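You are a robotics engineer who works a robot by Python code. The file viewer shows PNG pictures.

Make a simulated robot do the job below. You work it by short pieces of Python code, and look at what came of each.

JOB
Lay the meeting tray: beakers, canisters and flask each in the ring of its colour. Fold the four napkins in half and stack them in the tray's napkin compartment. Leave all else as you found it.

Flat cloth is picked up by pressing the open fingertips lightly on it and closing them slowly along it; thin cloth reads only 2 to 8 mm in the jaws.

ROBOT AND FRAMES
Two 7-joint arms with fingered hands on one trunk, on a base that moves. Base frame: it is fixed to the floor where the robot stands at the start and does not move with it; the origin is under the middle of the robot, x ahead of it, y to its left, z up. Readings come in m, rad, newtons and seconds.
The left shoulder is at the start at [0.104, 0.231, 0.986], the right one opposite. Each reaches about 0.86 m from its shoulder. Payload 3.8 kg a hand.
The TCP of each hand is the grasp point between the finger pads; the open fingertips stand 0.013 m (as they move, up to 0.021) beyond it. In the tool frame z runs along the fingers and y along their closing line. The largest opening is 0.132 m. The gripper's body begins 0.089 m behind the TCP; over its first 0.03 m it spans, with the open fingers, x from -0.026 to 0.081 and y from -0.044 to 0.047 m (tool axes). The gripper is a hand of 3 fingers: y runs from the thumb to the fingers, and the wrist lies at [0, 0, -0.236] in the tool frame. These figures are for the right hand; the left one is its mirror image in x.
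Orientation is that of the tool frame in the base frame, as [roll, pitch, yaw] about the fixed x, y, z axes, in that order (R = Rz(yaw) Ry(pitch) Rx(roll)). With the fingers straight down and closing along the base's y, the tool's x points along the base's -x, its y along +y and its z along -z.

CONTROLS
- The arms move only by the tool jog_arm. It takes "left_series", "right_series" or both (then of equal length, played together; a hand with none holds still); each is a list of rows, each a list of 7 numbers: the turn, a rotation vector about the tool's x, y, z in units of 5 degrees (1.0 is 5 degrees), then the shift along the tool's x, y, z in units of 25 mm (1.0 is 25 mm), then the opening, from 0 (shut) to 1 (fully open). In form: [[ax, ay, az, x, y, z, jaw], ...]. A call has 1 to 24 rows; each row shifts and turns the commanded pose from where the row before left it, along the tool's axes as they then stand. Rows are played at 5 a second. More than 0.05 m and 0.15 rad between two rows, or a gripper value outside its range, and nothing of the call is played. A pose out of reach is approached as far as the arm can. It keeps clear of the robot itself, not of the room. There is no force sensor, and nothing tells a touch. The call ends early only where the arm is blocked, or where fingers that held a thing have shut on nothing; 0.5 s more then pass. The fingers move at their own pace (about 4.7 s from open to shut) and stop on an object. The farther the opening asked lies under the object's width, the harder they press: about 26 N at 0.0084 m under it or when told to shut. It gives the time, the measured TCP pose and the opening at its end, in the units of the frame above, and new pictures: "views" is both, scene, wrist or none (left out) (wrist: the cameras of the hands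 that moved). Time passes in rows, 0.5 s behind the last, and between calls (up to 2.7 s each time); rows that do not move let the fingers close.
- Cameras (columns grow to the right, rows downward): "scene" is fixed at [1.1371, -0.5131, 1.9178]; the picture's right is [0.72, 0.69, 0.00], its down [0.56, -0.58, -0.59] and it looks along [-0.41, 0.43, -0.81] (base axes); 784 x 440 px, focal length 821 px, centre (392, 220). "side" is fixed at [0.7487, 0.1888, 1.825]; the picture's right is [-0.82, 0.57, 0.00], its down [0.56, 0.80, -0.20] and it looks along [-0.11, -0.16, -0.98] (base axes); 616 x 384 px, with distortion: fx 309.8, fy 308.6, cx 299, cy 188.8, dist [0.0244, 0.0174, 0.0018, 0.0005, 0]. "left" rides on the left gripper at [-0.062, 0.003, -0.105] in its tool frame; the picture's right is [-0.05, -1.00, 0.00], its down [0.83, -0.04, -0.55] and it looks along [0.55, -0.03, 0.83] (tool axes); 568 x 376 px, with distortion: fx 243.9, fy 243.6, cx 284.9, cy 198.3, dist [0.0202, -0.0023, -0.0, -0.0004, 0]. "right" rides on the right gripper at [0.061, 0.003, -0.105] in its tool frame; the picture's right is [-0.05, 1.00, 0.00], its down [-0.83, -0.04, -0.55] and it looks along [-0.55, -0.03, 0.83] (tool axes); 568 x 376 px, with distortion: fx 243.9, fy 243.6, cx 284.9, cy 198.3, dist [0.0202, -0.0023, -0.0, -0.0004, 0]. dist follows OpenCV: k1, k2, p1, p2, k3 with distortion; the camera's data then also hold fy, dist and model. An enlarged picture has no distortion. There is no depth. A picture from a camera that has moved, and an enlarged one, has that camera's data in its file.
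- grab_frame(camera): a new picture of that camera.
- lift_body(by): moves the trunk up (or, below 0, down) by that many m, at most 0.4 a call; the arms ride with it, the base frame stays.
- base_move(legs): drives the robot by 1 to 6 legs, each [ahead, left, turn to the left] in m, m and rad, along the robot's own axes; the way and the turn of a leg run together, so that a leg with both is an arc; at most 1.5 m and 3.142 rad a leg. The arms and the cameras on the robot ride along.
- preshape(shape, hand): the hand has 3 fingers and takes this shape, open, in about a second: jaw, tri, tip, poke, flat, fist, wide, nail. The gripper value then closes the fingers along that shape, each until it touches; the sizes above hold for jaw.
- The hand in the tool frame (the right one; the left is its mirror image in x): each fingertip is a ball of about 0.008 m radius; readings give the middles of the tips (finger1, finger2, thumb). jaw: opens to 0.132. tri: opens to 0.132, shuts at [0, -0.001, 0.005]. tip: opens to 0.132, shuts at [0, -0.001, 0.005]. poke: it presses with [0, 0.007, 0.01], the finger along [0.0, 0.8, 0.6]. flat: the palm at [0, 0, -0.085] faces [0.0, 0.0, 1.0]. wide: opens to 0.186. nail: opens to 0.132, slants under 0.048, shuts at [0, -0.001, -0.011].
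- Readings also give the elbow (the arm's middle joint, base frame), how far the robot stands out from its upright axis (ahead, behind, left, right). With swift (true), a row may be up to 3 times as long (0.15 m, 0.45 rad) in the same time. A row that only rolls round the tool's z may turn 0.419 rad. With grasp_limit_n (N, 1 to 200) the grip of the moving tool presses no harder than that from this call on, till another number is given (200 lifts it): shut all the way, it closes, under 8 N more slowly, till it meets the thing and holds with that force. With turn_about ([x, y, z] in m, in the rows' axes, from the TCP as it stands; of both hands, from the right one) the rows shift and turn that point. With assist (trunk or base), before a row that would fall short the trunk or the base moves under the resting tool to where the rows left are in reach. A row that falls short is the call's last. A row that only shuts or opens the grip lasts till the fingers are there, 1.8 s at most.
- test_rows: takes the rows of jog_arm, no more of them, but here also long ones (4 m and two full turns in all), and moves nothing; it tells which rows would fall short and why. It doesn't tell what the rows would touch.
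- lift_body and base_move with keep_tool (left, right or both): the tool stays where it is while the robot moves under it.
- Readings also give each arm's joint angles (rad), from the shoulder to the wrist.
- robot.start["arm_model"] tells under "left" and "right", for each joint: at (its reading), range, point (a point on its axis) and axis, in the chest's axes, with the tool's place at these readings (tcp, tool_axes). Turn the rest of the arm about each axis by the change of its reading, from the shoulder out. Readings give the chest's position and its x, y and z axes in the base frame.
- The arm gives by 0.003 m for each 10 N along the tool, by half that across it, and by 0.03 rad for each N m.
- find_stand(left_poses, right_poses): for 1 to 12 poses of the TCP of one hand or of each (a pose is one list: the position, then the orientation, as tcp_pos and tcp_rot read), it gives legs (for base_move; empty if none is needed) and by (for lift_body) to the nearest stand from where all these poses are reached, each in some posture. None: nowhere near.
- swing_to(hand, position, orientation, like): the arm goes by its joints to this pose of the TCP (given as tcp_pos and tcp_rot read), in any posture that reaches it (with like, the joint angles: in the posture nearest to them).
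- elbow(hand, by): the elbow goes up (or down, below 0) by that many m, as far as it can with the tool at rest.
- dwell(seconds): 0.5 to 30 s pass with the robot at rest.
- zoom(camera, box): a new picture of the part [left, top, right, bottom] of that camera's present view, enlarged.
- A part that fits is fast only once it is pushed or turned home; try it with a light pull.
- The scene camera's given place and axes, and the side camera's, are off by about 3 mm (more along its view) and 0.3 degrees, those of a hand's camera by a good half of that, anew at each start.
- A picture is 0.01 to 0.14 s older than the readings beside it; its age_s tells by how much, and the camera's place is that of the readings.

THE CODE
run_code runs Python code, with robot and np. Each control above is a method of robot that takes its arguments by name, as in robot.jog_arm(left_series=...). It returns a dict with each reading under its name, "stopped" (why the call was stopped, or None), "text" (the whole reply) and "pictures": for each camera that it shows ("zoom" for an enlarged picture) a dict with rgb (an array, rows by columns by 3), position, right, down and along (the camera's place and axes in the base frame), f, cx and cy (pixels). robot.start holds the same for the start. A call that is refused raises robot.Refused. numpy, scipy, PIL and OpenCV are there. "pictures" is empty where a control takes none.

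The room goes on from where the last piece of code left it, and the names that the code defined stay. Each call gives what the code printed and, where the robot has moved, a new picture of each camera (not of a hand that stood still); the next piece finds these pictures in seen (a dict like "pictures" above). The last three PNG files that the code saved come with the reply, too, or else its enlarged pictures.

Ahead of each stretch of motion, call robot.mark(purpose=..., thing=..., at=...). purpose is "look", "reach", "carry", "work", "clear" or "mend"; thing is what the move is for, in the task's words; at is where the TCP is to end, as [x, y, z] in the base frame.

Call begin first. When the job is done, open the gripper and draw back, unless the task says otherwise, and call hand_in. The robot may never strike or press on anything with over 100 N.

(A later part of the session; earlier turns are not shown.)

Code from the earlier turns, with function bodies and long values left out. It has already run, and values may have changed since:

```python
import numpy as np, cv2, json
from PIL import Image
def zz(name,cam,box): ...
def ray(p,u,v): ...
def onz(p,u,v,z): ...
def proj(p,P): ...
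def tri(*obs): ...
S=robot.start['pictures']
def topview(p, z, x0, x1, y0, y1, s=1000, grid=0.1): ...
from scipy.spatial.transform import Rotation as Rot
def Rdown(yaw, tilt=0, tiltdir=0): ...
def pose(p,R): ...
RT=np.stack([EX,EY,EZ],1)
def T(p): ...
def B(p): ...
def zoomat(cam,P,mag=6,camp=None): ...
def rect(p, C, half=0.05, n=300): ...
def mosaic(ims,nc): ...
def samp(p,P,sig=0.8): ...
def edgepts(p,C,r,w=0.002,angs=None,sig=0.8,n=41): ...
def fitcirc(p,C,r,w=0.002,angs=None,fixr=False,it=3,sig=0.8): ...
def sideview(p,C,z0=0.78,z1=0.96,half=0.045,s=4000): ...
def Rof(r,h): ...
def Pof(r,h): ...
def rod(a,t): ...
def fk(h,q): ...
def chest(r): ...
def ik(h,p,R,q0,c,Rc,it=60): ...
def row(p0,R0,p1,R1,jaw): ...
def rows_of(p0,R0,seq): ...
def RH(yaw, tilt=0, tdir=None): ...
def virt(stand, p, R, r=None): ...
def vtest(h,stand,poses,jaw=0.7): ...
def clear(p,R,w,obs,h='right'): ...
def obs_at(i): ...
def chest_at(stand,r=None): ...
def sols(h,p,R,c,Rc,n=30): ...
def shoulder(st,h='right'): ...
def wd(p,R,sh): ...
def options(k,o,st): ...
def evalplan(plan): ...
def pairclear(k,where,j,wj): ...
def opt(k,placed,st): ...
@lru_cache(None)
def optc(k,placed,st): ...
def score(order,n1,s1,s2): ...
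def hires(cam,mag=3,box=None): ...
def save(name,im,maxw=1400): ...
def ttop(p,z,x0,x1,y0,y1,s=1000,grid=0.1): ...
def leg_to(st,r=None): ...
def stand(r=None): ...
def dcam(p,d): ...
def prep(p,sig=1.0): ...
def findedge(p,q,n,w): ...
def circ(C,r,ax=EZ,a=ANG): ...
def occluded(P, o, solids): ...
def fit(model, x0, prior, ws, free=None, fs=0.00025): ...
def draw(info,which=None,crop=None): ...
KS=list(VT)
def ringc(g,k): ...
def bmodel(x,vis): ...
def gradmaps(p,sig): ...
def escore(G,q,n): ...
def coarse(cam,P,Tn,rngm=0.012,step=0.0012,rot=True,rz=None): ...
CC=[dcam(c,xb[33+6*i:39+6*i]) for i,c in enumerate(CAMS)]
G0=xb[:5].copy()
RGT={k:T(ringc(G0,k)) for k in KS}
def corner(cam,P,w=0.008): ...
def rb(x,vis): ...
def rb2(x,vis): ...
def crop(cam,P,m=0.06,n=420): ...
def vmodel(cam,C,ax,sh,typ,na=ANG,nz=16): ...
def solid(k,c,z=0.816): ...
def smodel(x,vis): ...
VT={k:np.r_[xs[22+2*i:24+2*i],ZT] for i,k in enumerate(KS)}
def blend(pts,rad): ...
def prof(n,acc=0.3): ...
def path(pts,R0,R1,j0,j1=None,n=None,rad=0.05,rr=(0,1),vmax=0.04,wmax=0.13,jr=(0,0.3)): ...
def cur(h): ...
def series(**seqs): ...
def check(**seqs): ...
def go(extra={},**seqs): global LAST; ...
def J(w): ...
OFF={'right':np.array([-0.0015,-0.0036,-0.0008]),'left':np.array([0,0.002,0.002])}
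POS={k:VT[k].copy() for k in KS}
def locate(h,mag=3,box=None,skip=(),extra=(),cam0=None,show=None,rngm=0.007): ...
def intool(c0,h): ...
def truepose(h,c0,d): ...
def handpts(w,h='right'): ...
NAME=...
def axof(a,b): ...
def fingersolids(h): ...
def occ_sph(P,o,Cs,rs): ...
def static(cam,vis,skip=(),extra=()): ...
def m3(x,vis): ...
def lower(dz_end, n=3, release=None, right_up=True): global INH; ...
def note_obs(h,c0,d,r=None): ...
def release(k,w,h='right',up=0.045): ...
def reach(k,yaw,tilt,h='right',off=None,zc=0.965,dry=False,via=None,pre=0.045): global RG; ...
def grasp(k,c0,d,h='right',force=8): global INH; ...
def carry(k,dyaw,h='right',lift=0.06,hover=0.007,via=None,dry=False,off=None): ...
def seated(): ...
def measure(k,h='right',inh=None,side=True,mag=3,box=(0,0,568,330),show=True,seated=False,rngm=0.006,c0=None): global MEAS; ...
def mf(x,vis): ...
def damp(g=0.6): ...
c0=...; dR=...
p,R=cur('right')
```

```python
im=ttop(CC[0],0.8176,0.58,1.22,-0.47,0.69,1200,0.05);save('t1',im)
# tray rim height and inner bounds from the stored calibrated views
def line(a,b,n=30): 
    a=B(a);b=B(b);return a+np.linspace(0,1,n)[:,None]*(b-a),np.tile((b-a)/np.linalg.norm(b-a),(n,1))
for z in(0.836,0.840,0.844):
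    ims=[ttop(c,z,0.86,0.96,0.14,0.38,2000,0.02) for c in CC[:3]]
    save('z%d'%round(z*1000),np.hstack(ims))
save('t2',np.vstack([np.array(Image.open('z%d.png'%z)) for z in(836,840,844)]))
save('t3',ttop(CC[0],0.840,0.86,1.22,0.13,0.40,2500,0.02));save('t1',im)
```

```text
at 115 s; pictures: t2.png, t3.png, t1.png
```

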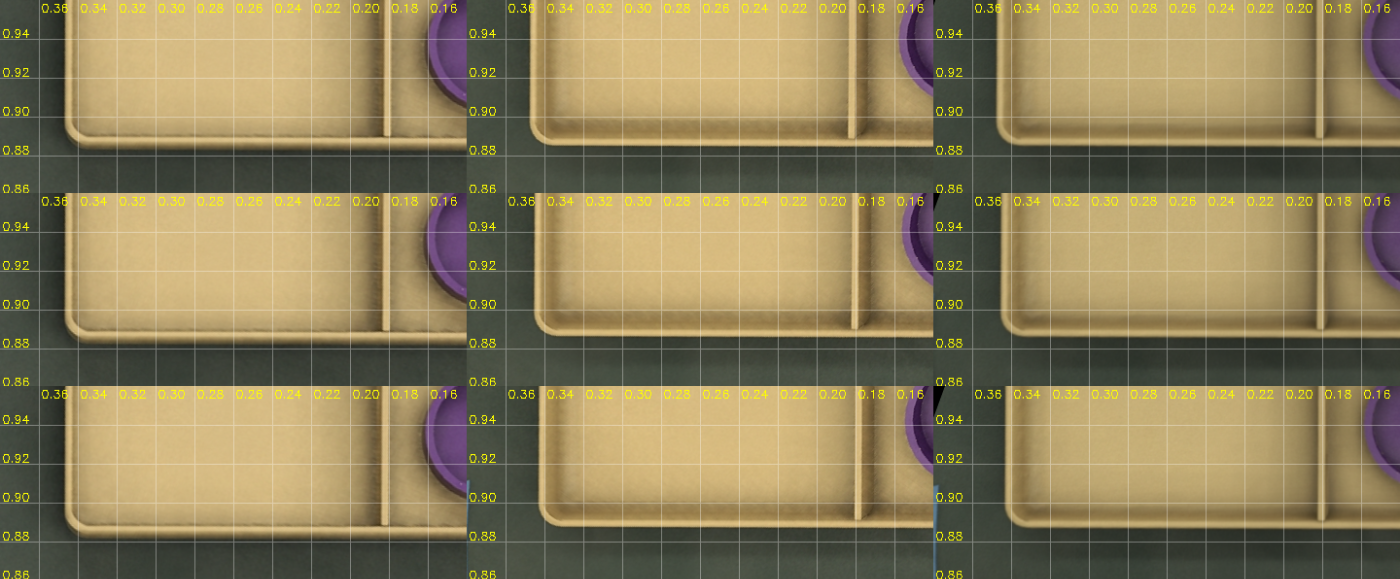

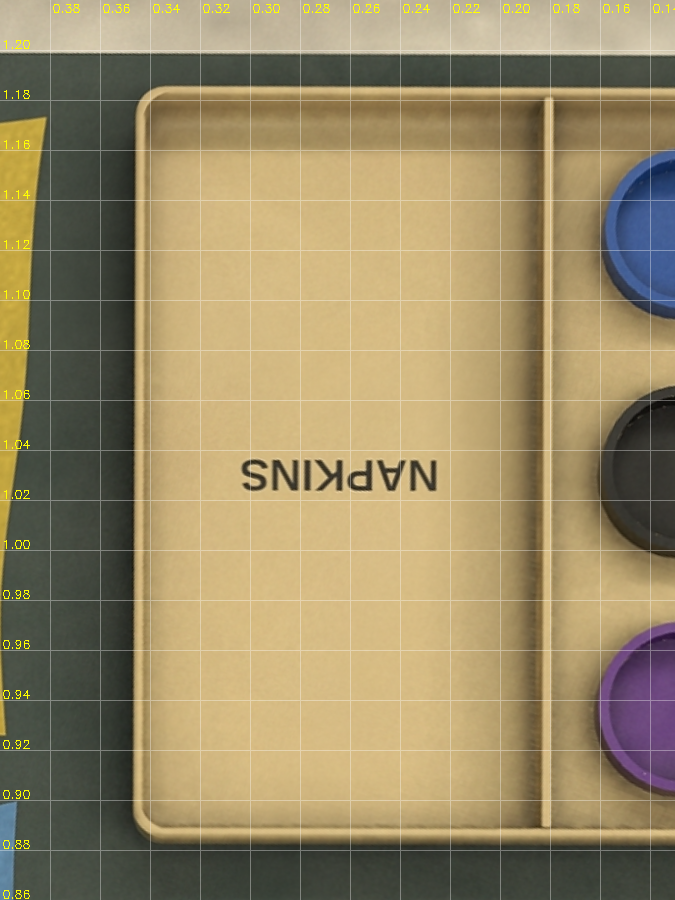

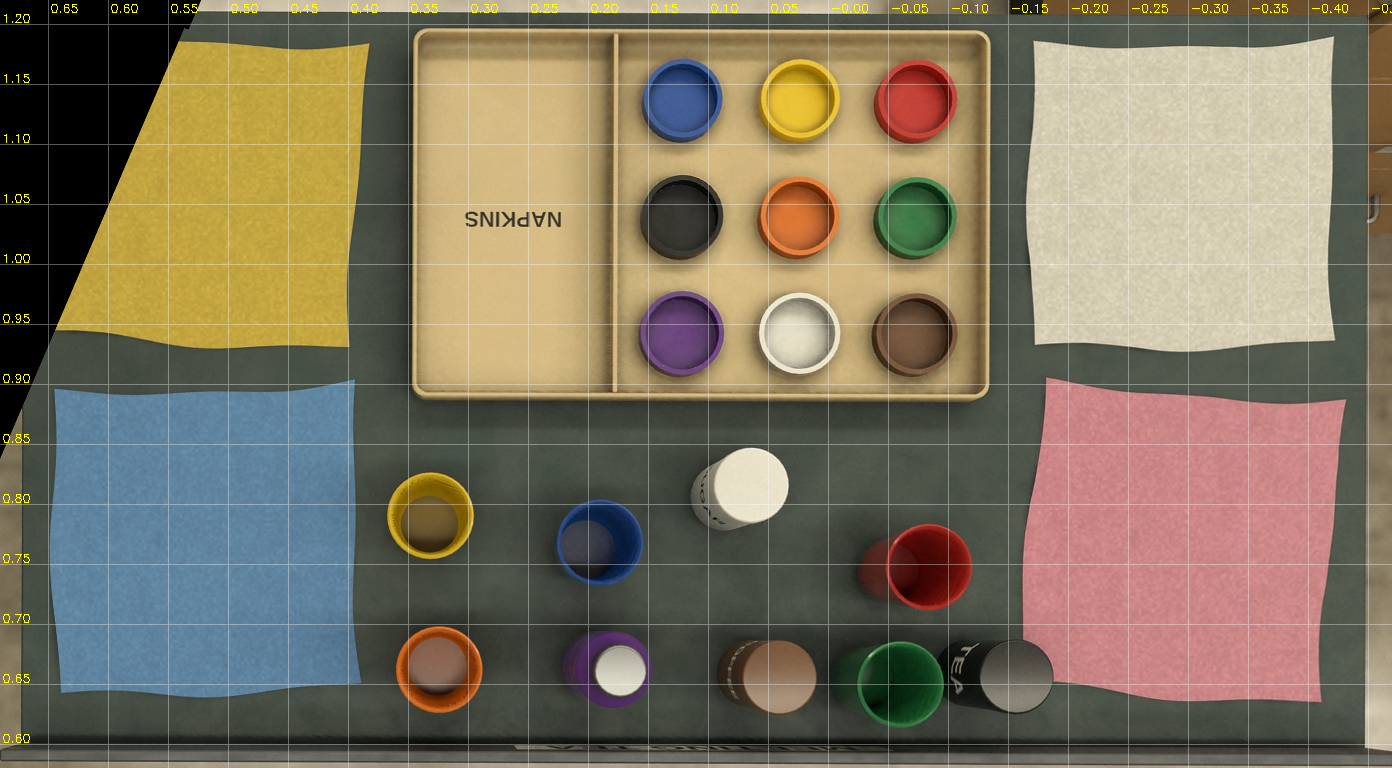

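```python
def RL(yaw,lx=0,ly=0):
    # hand at this yaw; the wrist leans by lx deg toward table +x and ly deg toward +y
    v=np.array([np.tan(np.radians(lx)),np.tan(np.radians(ly)),1]);v/=np.linalg.norm(v);a=np.cross([0,0,1],v);s=np.linalg.norm(a)
    Q=np.eye(3) if s<1e-9 else Rot.from_rotvec(a/s*np.arcsin(s)).as_matrix()
    return RT@Q@Rdown(yaw)
def vtest2(st,L,Rr,jaw=0.0):
    kw={}
    for h,ps in(('left',L),('right',Rr)):
        kw[h+'_series']=rows_of(*cur(h),[virt(st,B(p),R)+(jaw,) for p,R in ps])
    t=robot.test_rows(**kw)['text'];return '; '.join(l[:230] for l in t.split('\n') if 'fingertips at' not in l)
def seqB(st,nap,lL,lR,s=0.095):
    c,sn=np.cos(np.radians(st[2])),np.sin(np.radians(st[2]))
    def loc(a,l,z): return [st[0]+a*c-l*sn,st[1]+a*sn+l*c,z]
    L=[(loc(0.5,0.2,1.0),RL(45+st[2])),(loc(0.5,s,1.0),RL(90+st[2]))];Rr=[(loc(0.5,-0.2,1.0),RL(45+st[2])),(loc(0.5,-s,1.0),RL(90+st[2]))]
    a0=90+st[2];m0=np.array(loc(0.5,0,1.0));m1=np.array([1.035,0.21,0.97])
    for u in(0.33,0.66,1.0):
        a=np.radians(a0*(1-u));m=m0+(m1-m0)*u;d=np.array([np.cos(a),np.sin(a),0])*s
        L.append((m+d,RL(a0*(1-u),lL[0]*u,lL[1]*u)));Rr.append((m-d,RL(a0*(1-u),lR[0]*u,lR[1]*u)))
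    for y,z in((0.26,0.90),(0.315,0.845)):
        L.append(([1.035+s,y,z],RL(0,*lL)));Rr.append(([1.035-s,y,z],RL(0,*lR)))
    return L,Rr
for st in((0.41,0.2,0),(0.41,0.3,0),(0.41,0.35,-15),(0.41,0.42,-25),(0.40,0.5,-35)):
    for lL,lR in(((-20,20),(-20,0)),((-15,25),(-20,15)),((-15,25),(-25,25))):
        L,Rr=seqB(st,None,lL,lR)
        print(st,lL,lR,[round(float(wd(B(p),R,shoulder(st,'left'))),2) for p,R in L[4:]],[round(float(wd(B(p),R,shoulder(st,'right'))),2) for p,R in Rr[4:]],vtest2(st,L,Rr))
```

```text
(0.41, 0.2, 0) (-20, 20) (-20, 0) [0.58, 0.56, 0.56] [0.45, 0.47, 0.5] every row is in reach
(0.41, 0.2, 0) (-15, 25) (-20, 15) [0.6, 0.58, 0.58] [0.48, 0.51, 0.54] every row is in reach
(0.41, 0.2, 0) (-15, 25) (-25, 25) [0.6, 0.58, 0.58] [0.49, 0.52, 0.56] every row is in reach
(0.41, 0.3, 0) (-20, 20) (-20, 0) [0.62, 0.59, 0.57] [0.4, 0.41, 0.44] every row is in reach
(0.41, 0.3, 0) (-15, 25) (-20, 15) [0.63, 0.6, 0.59] [0.43, 0.44, 0.48] every row is in reach
(0.41, 0.3, 0) (-15, 25) (-25, 25) [0.63, 0.6, 0.59] [0.43, 0.45, 0.49] every row is in reach
(0.41, 0.35, -15) (-20, 20) (-20, 0) [0.57, 0.54, 0.52] [0.45, 0.45, 0.48] every row is in reach
(0.41, 0.35, -15) (-15, 25) (-20, 15) [0.58, 0.55, 0.54] [0.47, 0.48, 0.51] every row is in reach
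(0.41, 0.35, -15) (-15, 25) (-25, 25) [0.58, 0.55, 0.54] [0.47, 0.48, 0.51] every row is in reach
(0.41, 0.42, -25) (-20, 20) (-20, 0) [0.57, 0.53, 0.51] [0.48, 0.48, 0.49] every row is in reach
(0.41, 0.42, -25) (-15, 25) (-20, 15) [0.57, 0.54, 0.52] [0.49, 0.49, 0.51] every row is in reach
(0.41, 0.42, -25) (-15, 25) (-25, 25) [0.57, 0.54, 0.52] [0.48, 0.49, 0.51] every row is in reach
(0.4, 0.5, -35) (-20, 20) (-20, 0) [0.58, 0.54, 0.51] [0.53, 0.52, 0.52] every row is in reach
(0.4, 0.5, -35) (-15, 25) (-20, 15) [0.58, 0.55, 0.52] [0.53, 0.53, 0.54] every row is in reach
(0.4, 0.5, -35) (-15, 25) (-25, 25) [0.58, 0.55, 0.52] [0.52, 0.52, 0.53] every row is in reach
at 115 s; pictures: scene, side
```

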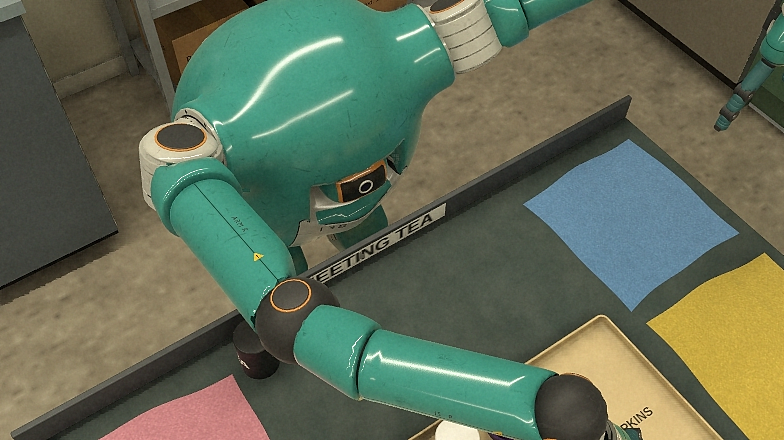

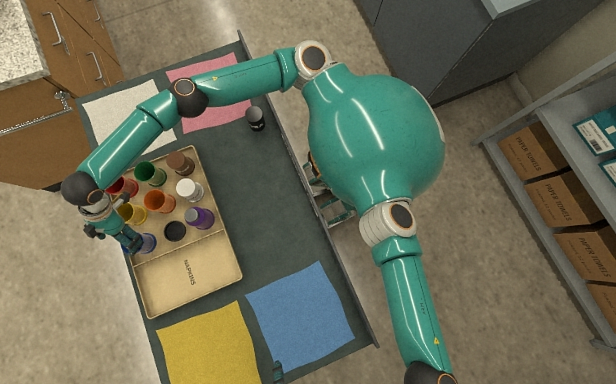

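```python
def seqA(st,nap,lL,lR,s=0.095):
    nx,ny=nap
    L=[([st[0]+0.45,st[1]+0.25,1.0],RL(45)),([nx,ny+s,0.9],RL(90)),([nx,ny+s,0.83],RL(90)),([nx,ny+s,0.98],RL(90))]
    Rr=[([st[0]+0.5,st[1]-0.2,1.0],RL(-40)),([nx,ny-s,0.9],RL(-90)),([nx,ny-s,0.83],RL(-90)),([nx,ny-s,0.98],RL(-90))]
    m0=np.array([nx,ny,0.98]);m1=np.array([1.035,0.21,0.97])
    for u in(0.33,0.66,1.0):
        a=np.radians(90+90*u);m=m0+(m1-m0)*u;d=np.array([np.cos(a),np.sin(a),0])*s
        L.append((m+d,RL(90+90*u,lL[0]*u,lL[1]*u)));Rr.append((m-d,RL(-90+90*u,lR[0]*u,lR[1]*u)))
    for y,z in((0.26,0.90),(0.315,0.845)):
        L.append(([1.035-s,y,z],RL(180,*lL)));Rr.append(([1.035+s,y,z],RL(0,*lR)))
    return L,Rr
for st in((0.41,0.46,0),(0.42,0.44,0),(0.41,0.5,0),(0.41,0.44,8),(0.41,0.40,10)):
  for nap in((0.769,0.52),(1.06,0.52)):
    for lL,lR in(((-22,28),(-20,12)),):
        L,Rr=seqA(st,nap,lL,lR)
        print(st,nap,[round(float(wd(B(p),R,shoulder(st,'left'))),2) for p,R in L[2:]],[round(float(wd(B(p),R,shoulder(st,'right'))),2) for p,R in Rr[2:]],vtest2(st,L,Rr))
```

```text
(0.41, 0.46, 0) (0.769, 0.52) [0.28, 0.31, 0.34, 0.41, 0.53, 0.49, 0.46] [0.34, 0.36, 0.42, 0.5, 0.57, 0.56, 0.57] every row is in reach
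(0.41, 0.46, 0) (1.06, 0.52) [0.57, 0.58, 0.52, 0.49, 0.53, 0.49, 0.46] [0.6, 0.61, 0.6, 0.59, 0.57, 0.56, 0.57] every row is in reach
(0.42, 0.44, 0) (0.769, 0.52) [0.27, 0.3, 0.33, 0.4, 0.51, 0.47, 0.44] [0.34, 0.36, 0.42, 0.49, 0.56, 0.55, 0.57] every row is in reach
(0.42, 0.44, 0) (1.06, 0.52) [0.56, 0.57, 0.5, 0.47, 0.51, 0.47, 0.44] [0.59, 0.61, 0.6, 0.58, 0.56, 0.55, 0.57] every row is in reach
(0.41, 0.5, 0) (0.769, 0.52) [0.3, 0.32, 0.36, 0.44, 0.56, 0.52, 0.48] [0.31, 0.34, 0.41, 0.49, 0.56, 0.56, 0.56] every row is in reach
(0.41, 0.5, 0) (1.06, 0.52) [0.57, 0.59, 0.53, 0.51, 0.56, 0.52, 0.48] [0.59, 0.6, 0.6, 0.59, 0.56, 0.56, 0.56] every row is in reach
(0.41, 0.44, 8) (0.769, 0.52) [0.31, 0.34, 0.37, 0.43, 0.55, 0.51, 0.48] [0.32, 0.34, 0.39, 0.47, 0.54, 0.53, 0.54] every row is in reach
(0.41, 0.44, 8) (1.06, 0.52) [0.6, 0.61, 0.54, 0.52, 0.55, 0.51, 0.48] [0.57, 0.58, 0.57, 0.56, 0.54, 0.53, 0.54] every row is in reach
(0.41, 0.4, 10) (0.769, 0.52) [0.31, 0.34, 0.36, 0.42, 0.53, 0.49, 0.46] [0.33, 0.36, 0.4, 0.47, 0.53, 0.53, 0.55] every row is in reach
(0.41, 0.4, 10) (1.06, 0.52) [0.6, 0.62, 0.54, 0.51, 0.53, 0.49, 0.46] [0.58, 0.59, 0.58, 0.56, 0.53, 0.53, 0.55] every row is in reach
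at 115 s; pictures: scene, side
```

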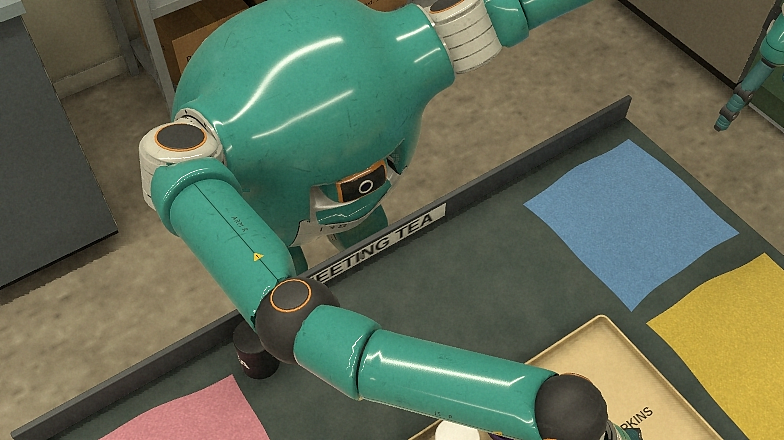

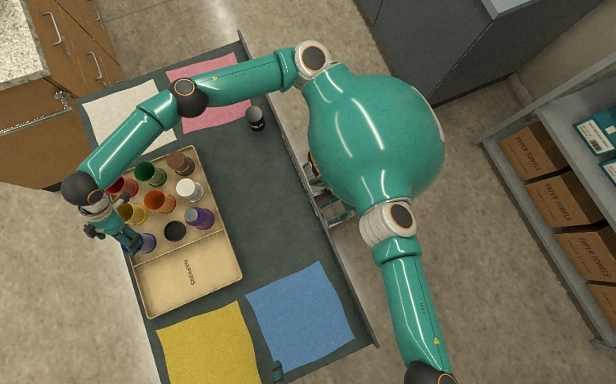

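```python
print('cabinet',T(onz(S['scene'],735,108,0)),T(onz(S['scene'],625,0,0)))
robot.mark(purpose='reach',thing=NAME['black'],at=B([VT['black'][0],VT['black'][1],0.879]).tolist())
LAST=robot.base_move(legs=[leg_to((0.41,0.495,0))]);print(LAST['stopped'],stand())
if reach('black',-40,5,off=[0.002,-0.001,-0.001],zc=0.985,via=[(0.84,0.25),(0.76,0.05)]): c0,cR,dR=locate('right',3,(0,0,568,330),show='t1')
```

```text
cabinet [0.3114 1.6842 0.    ] [-0.2788  1.7663 -0.    ]
stopped in leg 1: the robot was blocked (the scanner: something stands in the base's way); the commanded pose is now the measured one (0.4099, 0.4164, -0.26)
26 right hand would fall short: row 21, 22, 23, 24 (row 21: joint 2 at its end (1 is at the shoulder); short by 0.012 m and 0.0 rad; another posture of the arm reaches the last pose; with assist the robot looks for a place from which the rows are in reach) path clear (np.float64(0.016831933941708038), 'black')
at 122 s; pictures: scene, right, left, side
```

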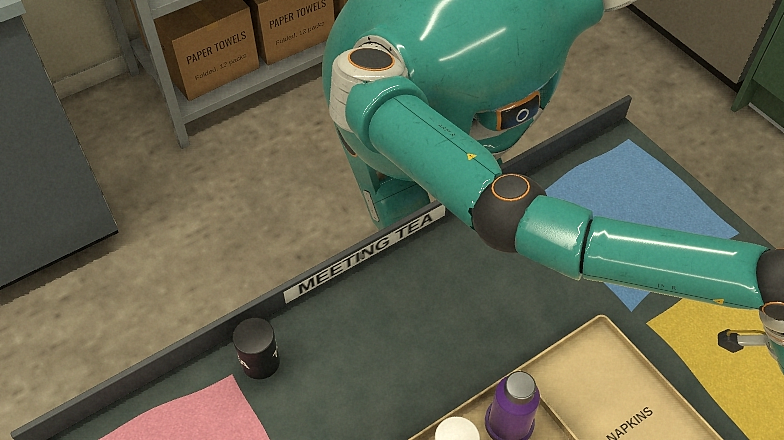

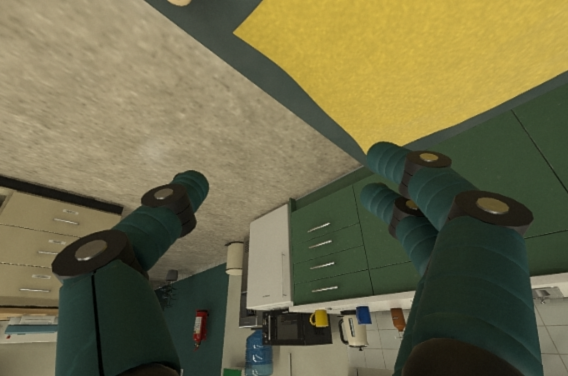

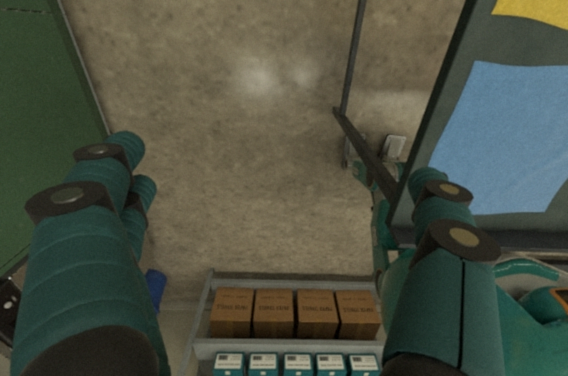

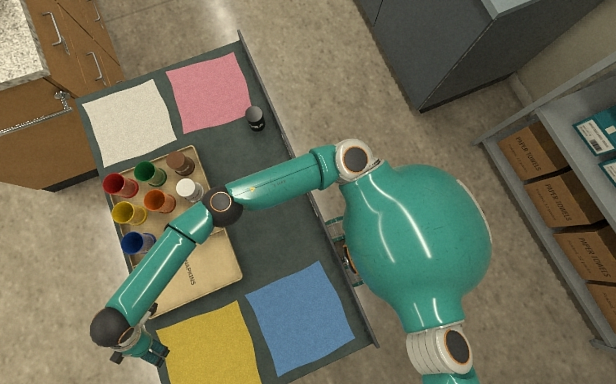

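```python
print(LAST['text'])
c,Rc=chest(LAST)
for yaw in(-40,0,40):
    print(yaw)
    for m,q,e in sols('right',B([0.66,-0.116,0.88]),RH(yaw,5),c,Rc,40)[:10:3]: print('  ',round(m,2),q.round(2),e.round(2))
for yaw,tilt in((-40,5),(-40,0),(-20,0),(0,0),(20,0),(40,0)):
    for via in([(0.84,0.25),(0.76,0.05)],[(0.88,0.25),(0.84,-0.08)]):
        print(yaw,tilt,via,end=' ');reach('black',yaw,tilt,off=[0.002,-0.001,-0.001],zc=0.995,via=via,dry=True)
```

```text
time_s: 122.3
left_tcp_pos: [1.0238, 0.7004, 1.09]
left_tcp_rot: [-3.138, -0.002, 2.927]
left_opening: 0.1319
left_shape: jaw
left_fingertips: [[-0.0121, 0.0739, 0.0054], [0.012, 0.0742, 0.0054], [0.0002, -0.0749, 0.0031]]
left_joint angles: [2.595, 1.784, -1.635, 1.461, -1.279, 2.016, -1.323]
left_elbow: [0.7741, 0.7928, 1.1912]
right_tcp_pos: [1.2049, 0.1656, 0.9791]
right_tcp_rot: [3.128, 0.48, -2.557]
right_opening: 0.0793
right_shape: jaw
right_fingertips: [[0.0118, 0.048, 0.0047], [-0.012, 0.0485, 0.0047], [-0.0004, -0.0492, 0.0041]]
right_joint angles: [2.203, 0.565, -1.302, 0.709, 1.756, -1.269, -1.744]
right_elbow: [0.8361, 0.0099, 1.1359]
trunk travel left (down, up): [-0.365, 0.117]
robot x, y, heading: [0.4875, 0.3221, -0.214]
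stands out: [0.79, 0.28, 0.59, 0.31]
chest position: [0.5291, 0.3124, 1.0637]
chest axes: [[0.8644, -0.1887, -0.4661], [0.2133, 0.977, 0.0], [0.4554, -0.0994, 0.8847]]
stopped in leg 1: the robot was blocked (the scanner: something stands in the base's way); the commanded pose is now the measured one
-40
   0.27 [ 2.24  0.52  1.78  2.24  1.47  1.45 -0.01] [0.81 0.14 1.14]
   0.18 [2.79 0.69 1.97 2.23 1.19 0.85 0.15] [0.73 0.12 1.3 ]
   0.09 [-0.34  1.16  1.18  2.2  -1.62  1.92  2.45] [ 0.37 -0.13  1.  ]
   0.05 [-0.3   1.15  1.16  2.2   1.5  -1.96 -0.69] [ 0.37 -0.13  0.99]
0
   0.31 [ 2.4   0.6   1.84  2.21  1.38  1.33 -0.68] [0.79 0.13 1.2 ]
   0.08 [-0.32  1.14  1.18  2.17  1.55 -1.92 -1.42] [ 0.37 -0.13  0.99]
   0.05 [-1.11  1.28  1.45  2.15 -1.38  1.35  1.67] [ 0.34 -0.12  1.15]
   0.01 [-0.23  1.11  1.17  2.17  1.52 -2.   -1.42] [ 0.38 -0.13  0.97]
40
   0.36 [ 2.53  0.67  1.89  2.15  1.25  1.21 -1.3 ] [0.77 0.11 1.23]
   0.27 [-0.55  1.21  1.24  2.11  1.67 -1.74 -2.15] [ 0.35 -0.13  1.04]
   0.14 [ 2.83  0.78  1.97  2.14  1.04  0.92 -1.14] [0.71 0.09 1.3 ]
   0.07 [-0.3   1.15  1.17  2.12  1.59 -1.94 -2.14] [ 0.37 -0.13  0.99]
-40 5 [(0.84, 0.25), (0.76, 0.05)] 26 right hand would fall short: row 21, 22, 23, 24 (row 21: joint 2 at its end (1 is at the shoulder); short by 0.018 m and 0.017 rad; another posture of the arm reaches the last pose; with assist the robot looks for a place from which the rows are in reach) path clear (np.float64(0.016831933941708038), 'black')
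-40 5 [(0.88, 0.25), (0.84, -0.08)] 28 right hand would fall short: row 21, 22, 23, 24 (row 21: joint 2 at its end (1 is at the shoulder); short by 0.003 m and 0.0 rad; another posture of the arm reaches the last pose; with assist the robot looks for a place from which the rows are in reach) path clear (np.float64(0.016831933941708038), 'black')
-40 0 [(0.84, 0.25), (0.76, 0.05)] 26 every row is in reach path clear (np.float64(0.016819363689246254), 'black')
-40 0 [(0.88, 0.25), (0.84, -0.08)] 28 every row is in reach path clear (np.float64(0.016819363689246254), 'black')
-20 0 [(0.84, 0.25), (0.76, 0.05)] 26 every row is in reach path clear (np.float64(0.016819363689246275), 'black')
-20 0 [(0.88, 0.25), (0.84, -0.08)] 28 every row is in reach path clear (np.float64(0.016819363689246275), 'black')
0 0 [(0.84, 0.25), (0.76, 0.05)] 26 every row is in reach path clear (np.float64(0.016819363689246275), 'black')
0 0 [(0.88, 0.25), (0.84, -0.08)] 28 every row is in reach path clear (np.float64(0.016819363689246275), 'black')
20 0 [(0.84, 0.25), (0.76, 0.05)] 26 every row is in reach path clear (np.float64(0.01681936368924631), 'black')
20 0 [(0.88, 0.25), (0.84, -0.08)] 28 every row is in reach path clear (np.float64(0.01681936368924631), 'black')
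40 0 [(0.84, 0.25), (0.76, 0.05)] 26 every row is in reach path clear (np.float64(0.016819363689246344), 'black')
40 0 [(0.88, 0.25), (0.84, -0.08)] 28 every row is in reach path clear (np.float64(0.016819363689246344), 'black')
at 122 s; pictures: scene, side
```

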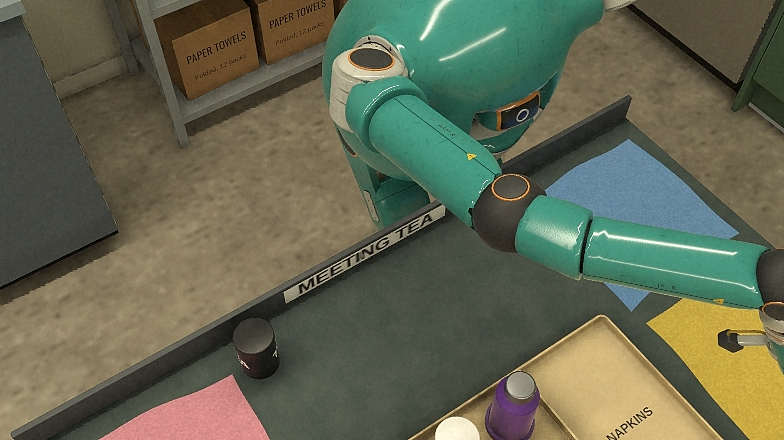

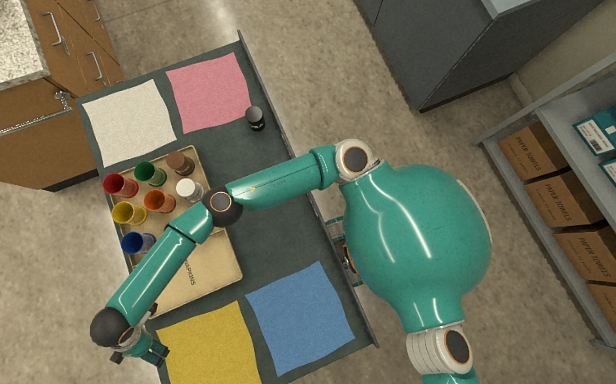

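```python
o={j:POS[j] for j in KS if j!='black'}
print([(y,round(1000*clear(B([*POS['black'][:2],0.879]),RH(y,0),0.079,o)[0]),round(1000*clear(B([*RGT['black'][:2],0.884]),RH(y,0),0.074,o)[0])) for y in range(-60,61,10)])
if reach('black',-5,0,off=[0.002,-0.001,-0.001],zc=0.99,via=[(0.85,0.24),(0.78,0.0)]): c0,cR,dR=locate('right',3,(0,0,568,330),show='t1')
```

```text
[(-60, 17, 7), (-50, 21, 12), (-40, 26, 19), (-30, 32, 15), (-20, 39, 9), (-10, 47, 5), (0, 43, 4), (10, 36, 6), (20, 29, 10), (30, 23, 16), (40, 18, 20), (50, 15, 11), (60, 13, 4)]
26 every row is in reach path clear (np.float64(0.016819363689246282), 'black')
right 26 rows; at [ 0.656  -0.1144  0.9241] err mm [-0.6  0.9 -0.9] deg 0.33 open 0.0794 q [2.098, 2.545, -1.567, 2.149, 1.838, -1.62, -1.433] elbow [ 0.36 -0.1   1.14]
cam right shift(table) mm [-4.7  -1.9  -1.03] rot mrad [-2.7  8.7 -0.4] n 173 med 0.099 in 0.87
at 128 s; pictures: scene, right, side, t1.png
```

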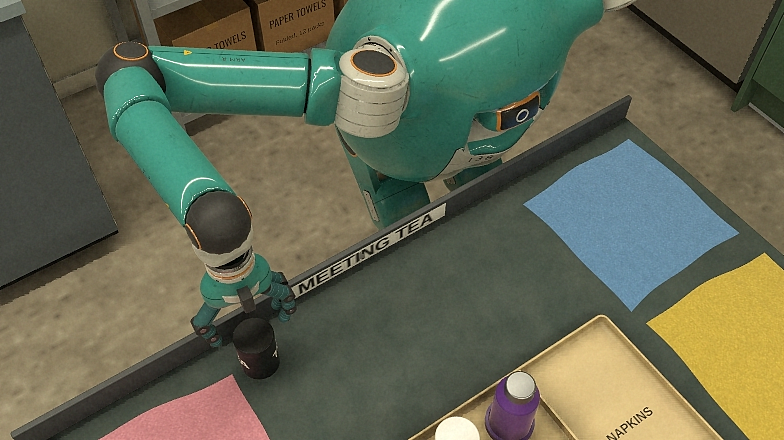

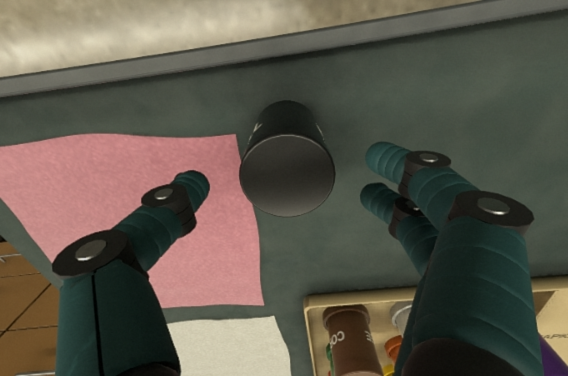

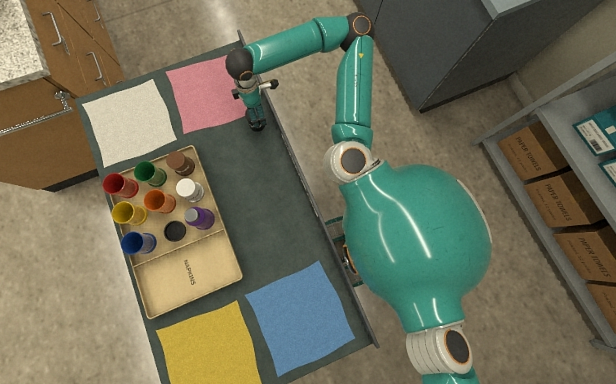

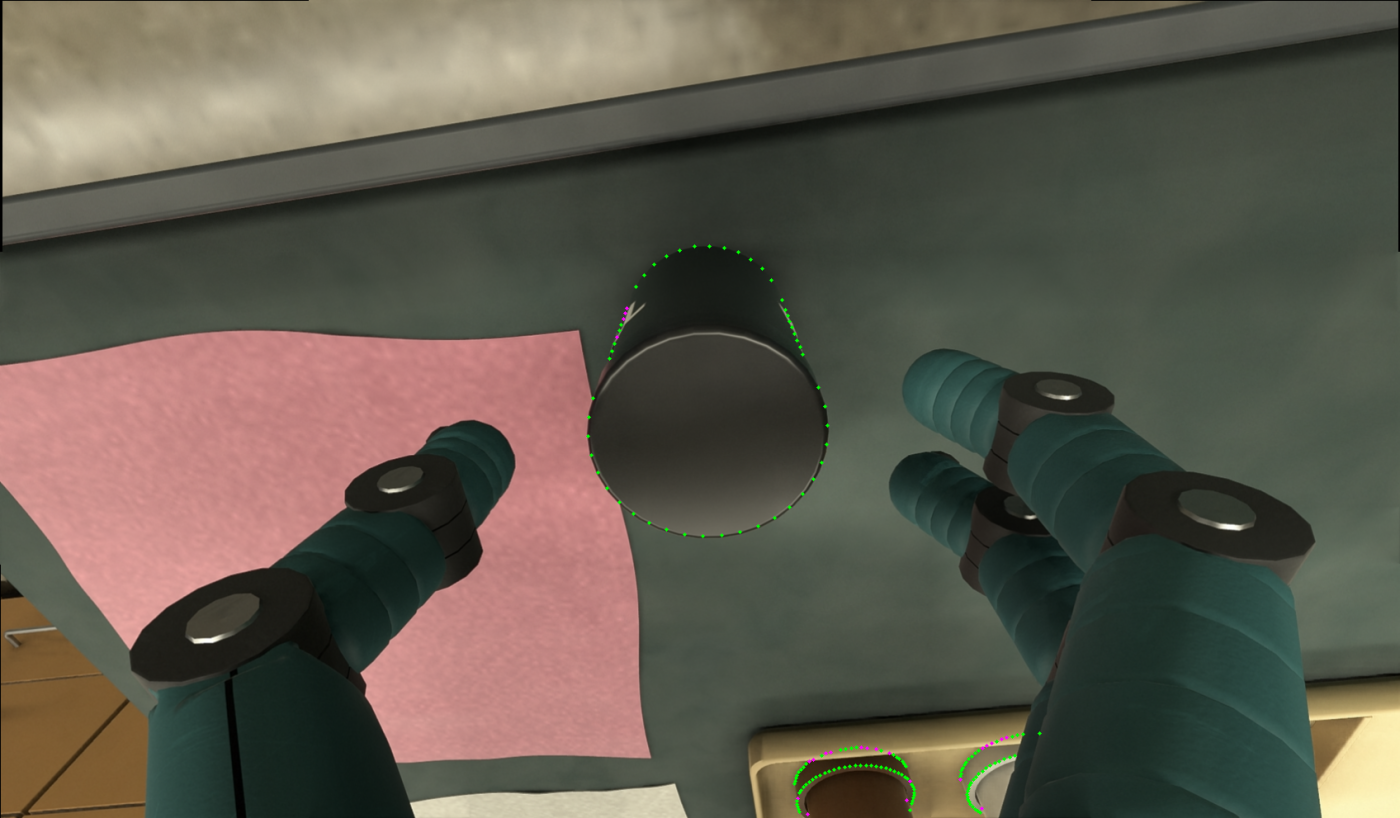

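```python
note_obs('right',c0,dR)
if grasp('black',c0,dR,force=12):
    if carry('black',-33,lift=0.065,hover=0.009,off=[0.002,-0.008,-0.001],via=[(0.80,0.10),(0.89,0.235),(1.035,0.225)]): M=measure('black')
```

```text
step [  8.2   0.3 -43.6] clear (np.float64(0.046189857022583124), 'rail')
right 6 rows; at [ 0.6644 -0.1148  0.8807] err mm [ 0.1 -0.7  0.2] deg 0.24 open 0.0487 q [2.091, 2.522, -1.71, 2.173, 1.756, -1.478, -1.417] elbow [ 0.36 -0.11  1.14]
[[0.0121, 0.0319, 0.0051], [-0.0121, 0.0307, 0.0054], [0.0003, -0.0338, 0.0037]]
23 every row is in reach hand (np.float64(0.025557084051939023), 'purple') load (np.float64(0.030878787487392017), 'purple')
right 23 rows; at [1.0336 0.1319 0.9052] err mm [ 0.9 -0.8 -0. ] deg 0.19 open 0.0486 q [2.082, 1.14, -1.468, 1.236, 1.772, -1.569, -0.363] elbow [0.76 0.   1.14]
  tilt: expected [-0.1   0.15] no base [-0.4  -0.35] with base [-0.86  0.24]
  base-ring mm [-1.23 -0.74  9.94] tilt deg [-0.76  0.48] | cam [ 0.1 -6.1 -0.7] [-3.7  2.1 -0.8] [(299, 0.09), (94, 0.11)]
  base-ring mm [-1.23 -0.89 10.04] tilt deg [-0.8   0.57] | cam [ 0.1 -6.2 -0.6] [-3.1  2.3 -0.8] [(305, 0.1), (94, 0.1), (42, 0.1)]
at 137 s; pictures: scene, right, side, meas.png
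```

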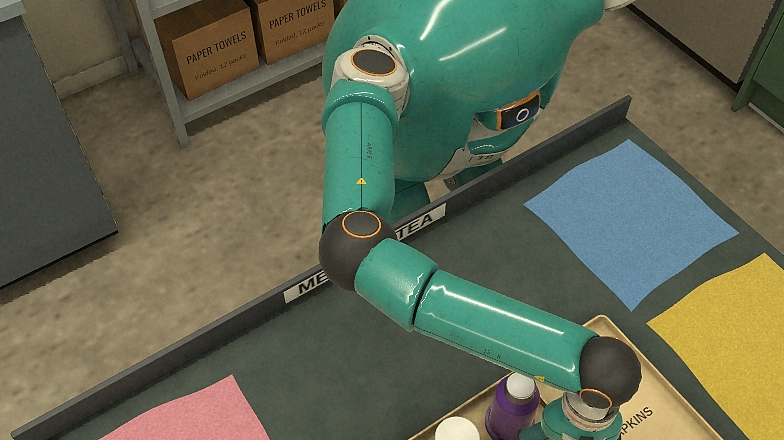

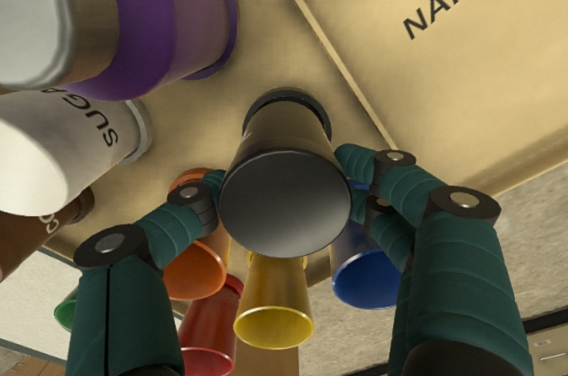

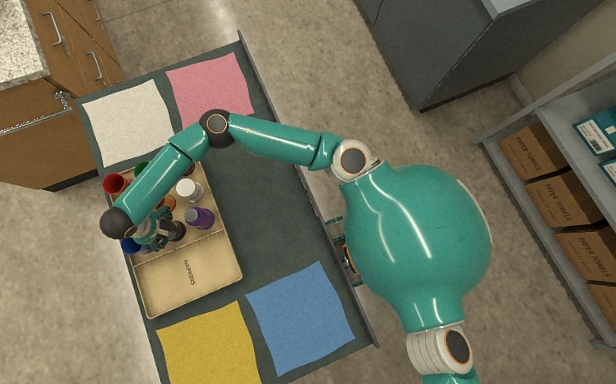

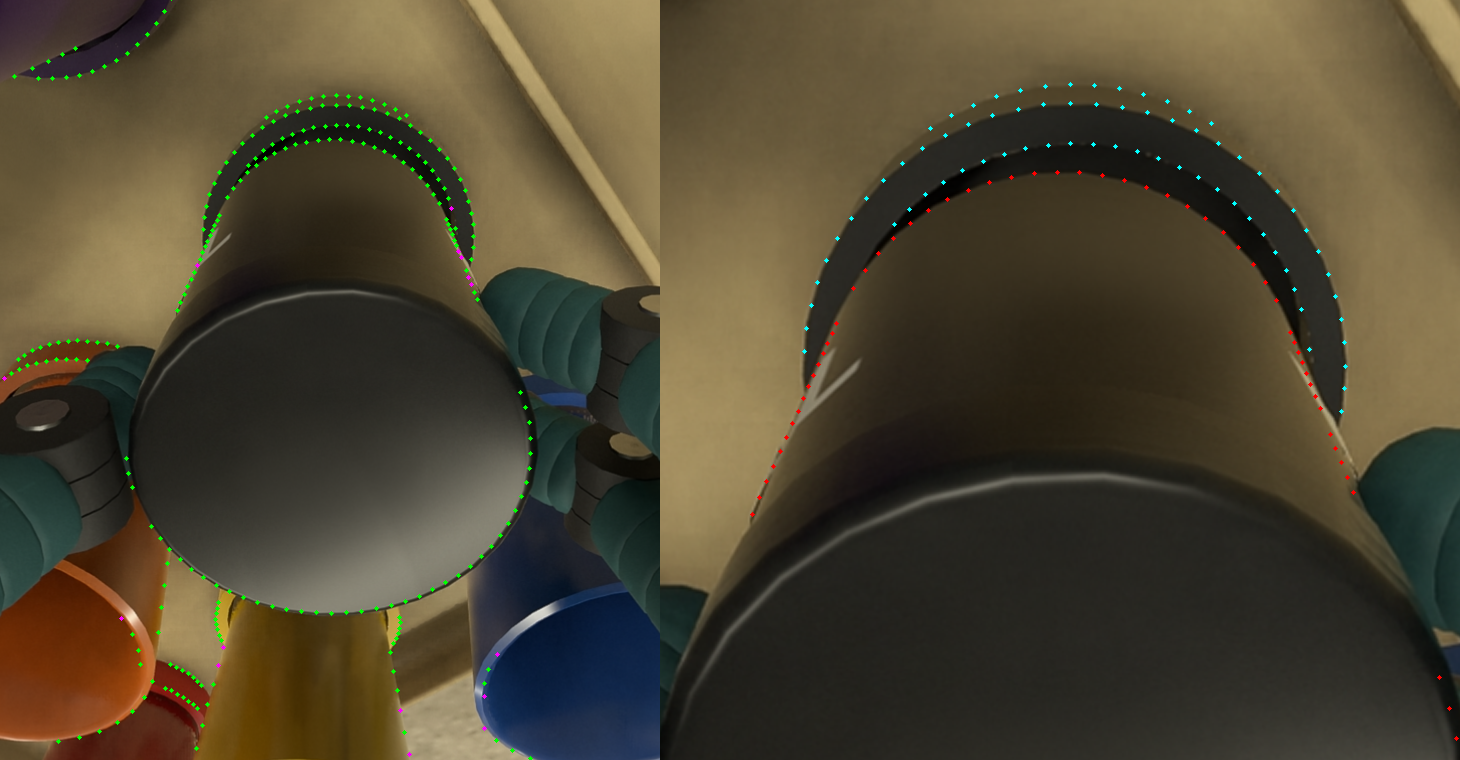

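```python
note_obs('right',MEAS['c0'],MEAS['x'])
lower(0.0018,2,right_up=False)
M=measure('black',rngm=0.002)
```

```text
move mm [ 1.23  0.89 -8.24] turn [0. 0. 0.]
right 2 rows; at [1.0341 0.1325 0.8967] err mm [-0.6 -0.3 -0.3] deg 0.06 open 0.0486 q [2.066, 1.136, -1.468, 1.237, 1.766, -1.555, -0.36] elbow [0.76 0.   1.13]
  tilt: expected [-0.75  0.53] no base [-0.62 -0.27] with base [-0.99  0.35]
  base-ring mm [-0.48 -0.07  1.45] tilt deg [-0.85  0.58] | cam [ 0.1 -6.  -0.7] [-4.5  2.1 -0.8] [(290, 0.09), (93, 0.1)]
  base-ring mm [-0.34 -0.12  1.64] tilt deg [-1.03  0.67] | cam [ 0.2 -6.1 -0.6] [-3.9  2.3 -1. ] [(296, 0.09), (92, 0.1), (27, 0.24)]
at 137 s; pictures: scene, right, side, meas.png
```

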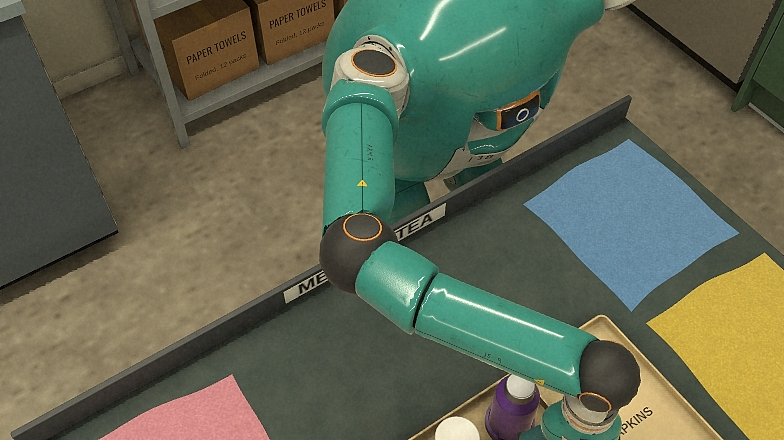

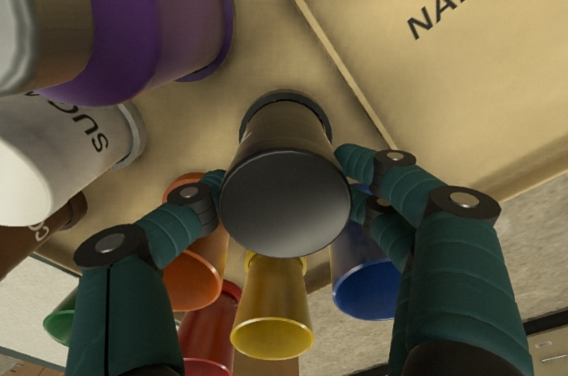

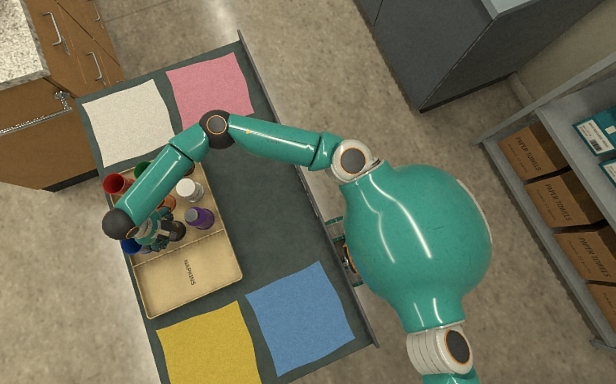

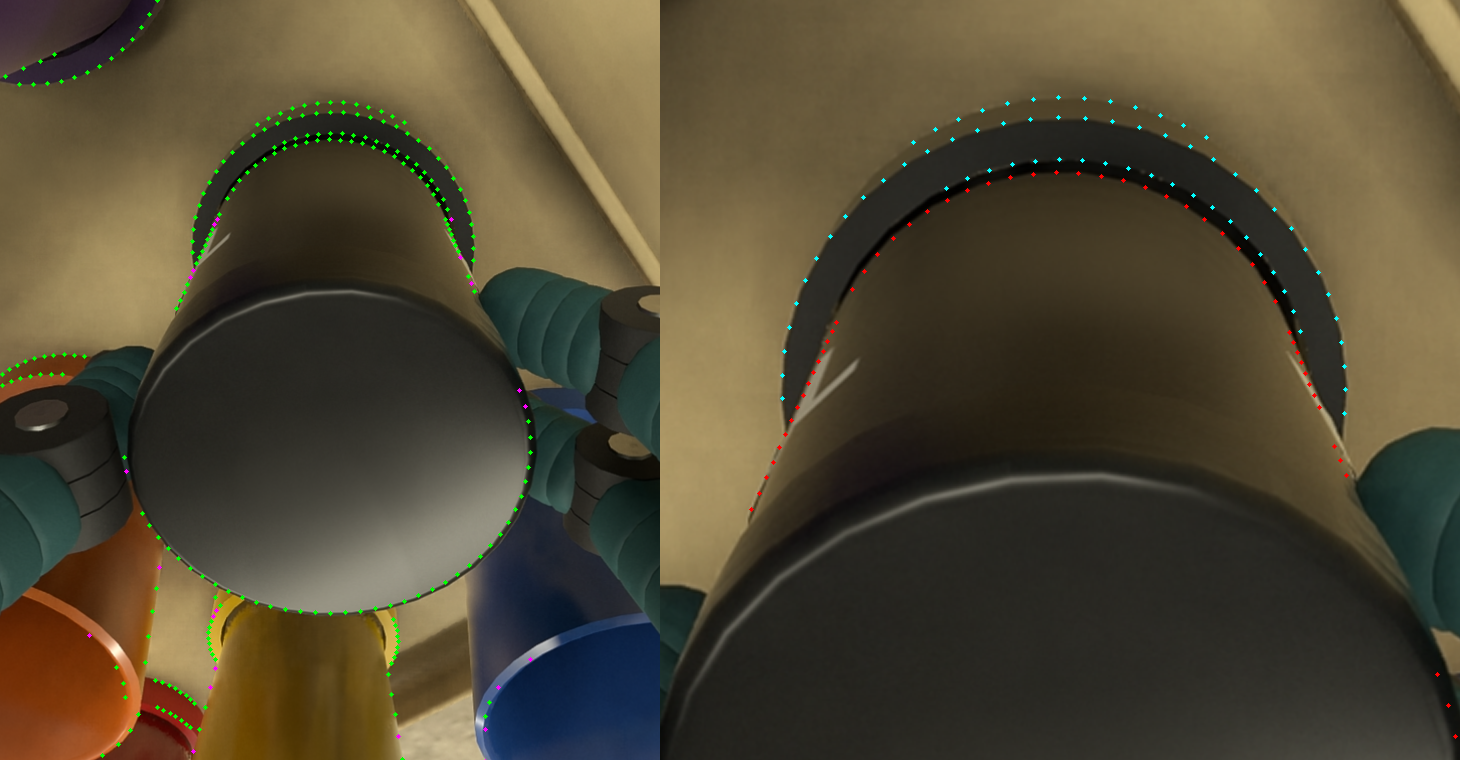

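```python
damp(0.8);lower(-0.0110,3,right_up=False)
M=measure('black',rngm=0.002,seated=True)
if seated(): release('black',0.073,up=0.10)
```

```text
move mm [  0.27   0.1  -12.64] turn [0. 0. 0.]
right 4 rows; at [1.0345 0.1323 0.8843] err mm [ 0.1 -0.3  0.2] deg 0.0 open 0.0486 q [2.044, 1.133, -1.466, 1.243, 1.758, -1.534, -0.358] elbow [0.76 0.   1.12]
  tilt: expected [-1.03  0.67] no base [-1.22  0.79] with base [-1.28  0.79]
  base-ring mm [ -0.01  -0.35 -10.92] tilt deg [-1.19  1.27] | cam [ 0.3 -5.8 -1.3] [-7.3  2.9 -0.5] [(290, 0.07), (59, 0.06)]
  base-ring mm [ -0.08  -0.42 -11.  ] tilt deg [-1.11  1.31] | cam [ 0.3 -5.7 -1.4] [-7.6  2.9 -0.4] [(294, 0.08), (60, 0.07), (3, 0.3)]
right 4 rows; at [1.0344 0.1329 0.9855] err mm [-0.1  0.6  1.2] deg 0.06 open 0.0724 q [2.225, 1.117, -1.459, 1.122, 1.81, -1.724, -0.41] elbow [0.76 0.02 1.17]
at 141 s; pictures: scene, right, side, meas.png
```

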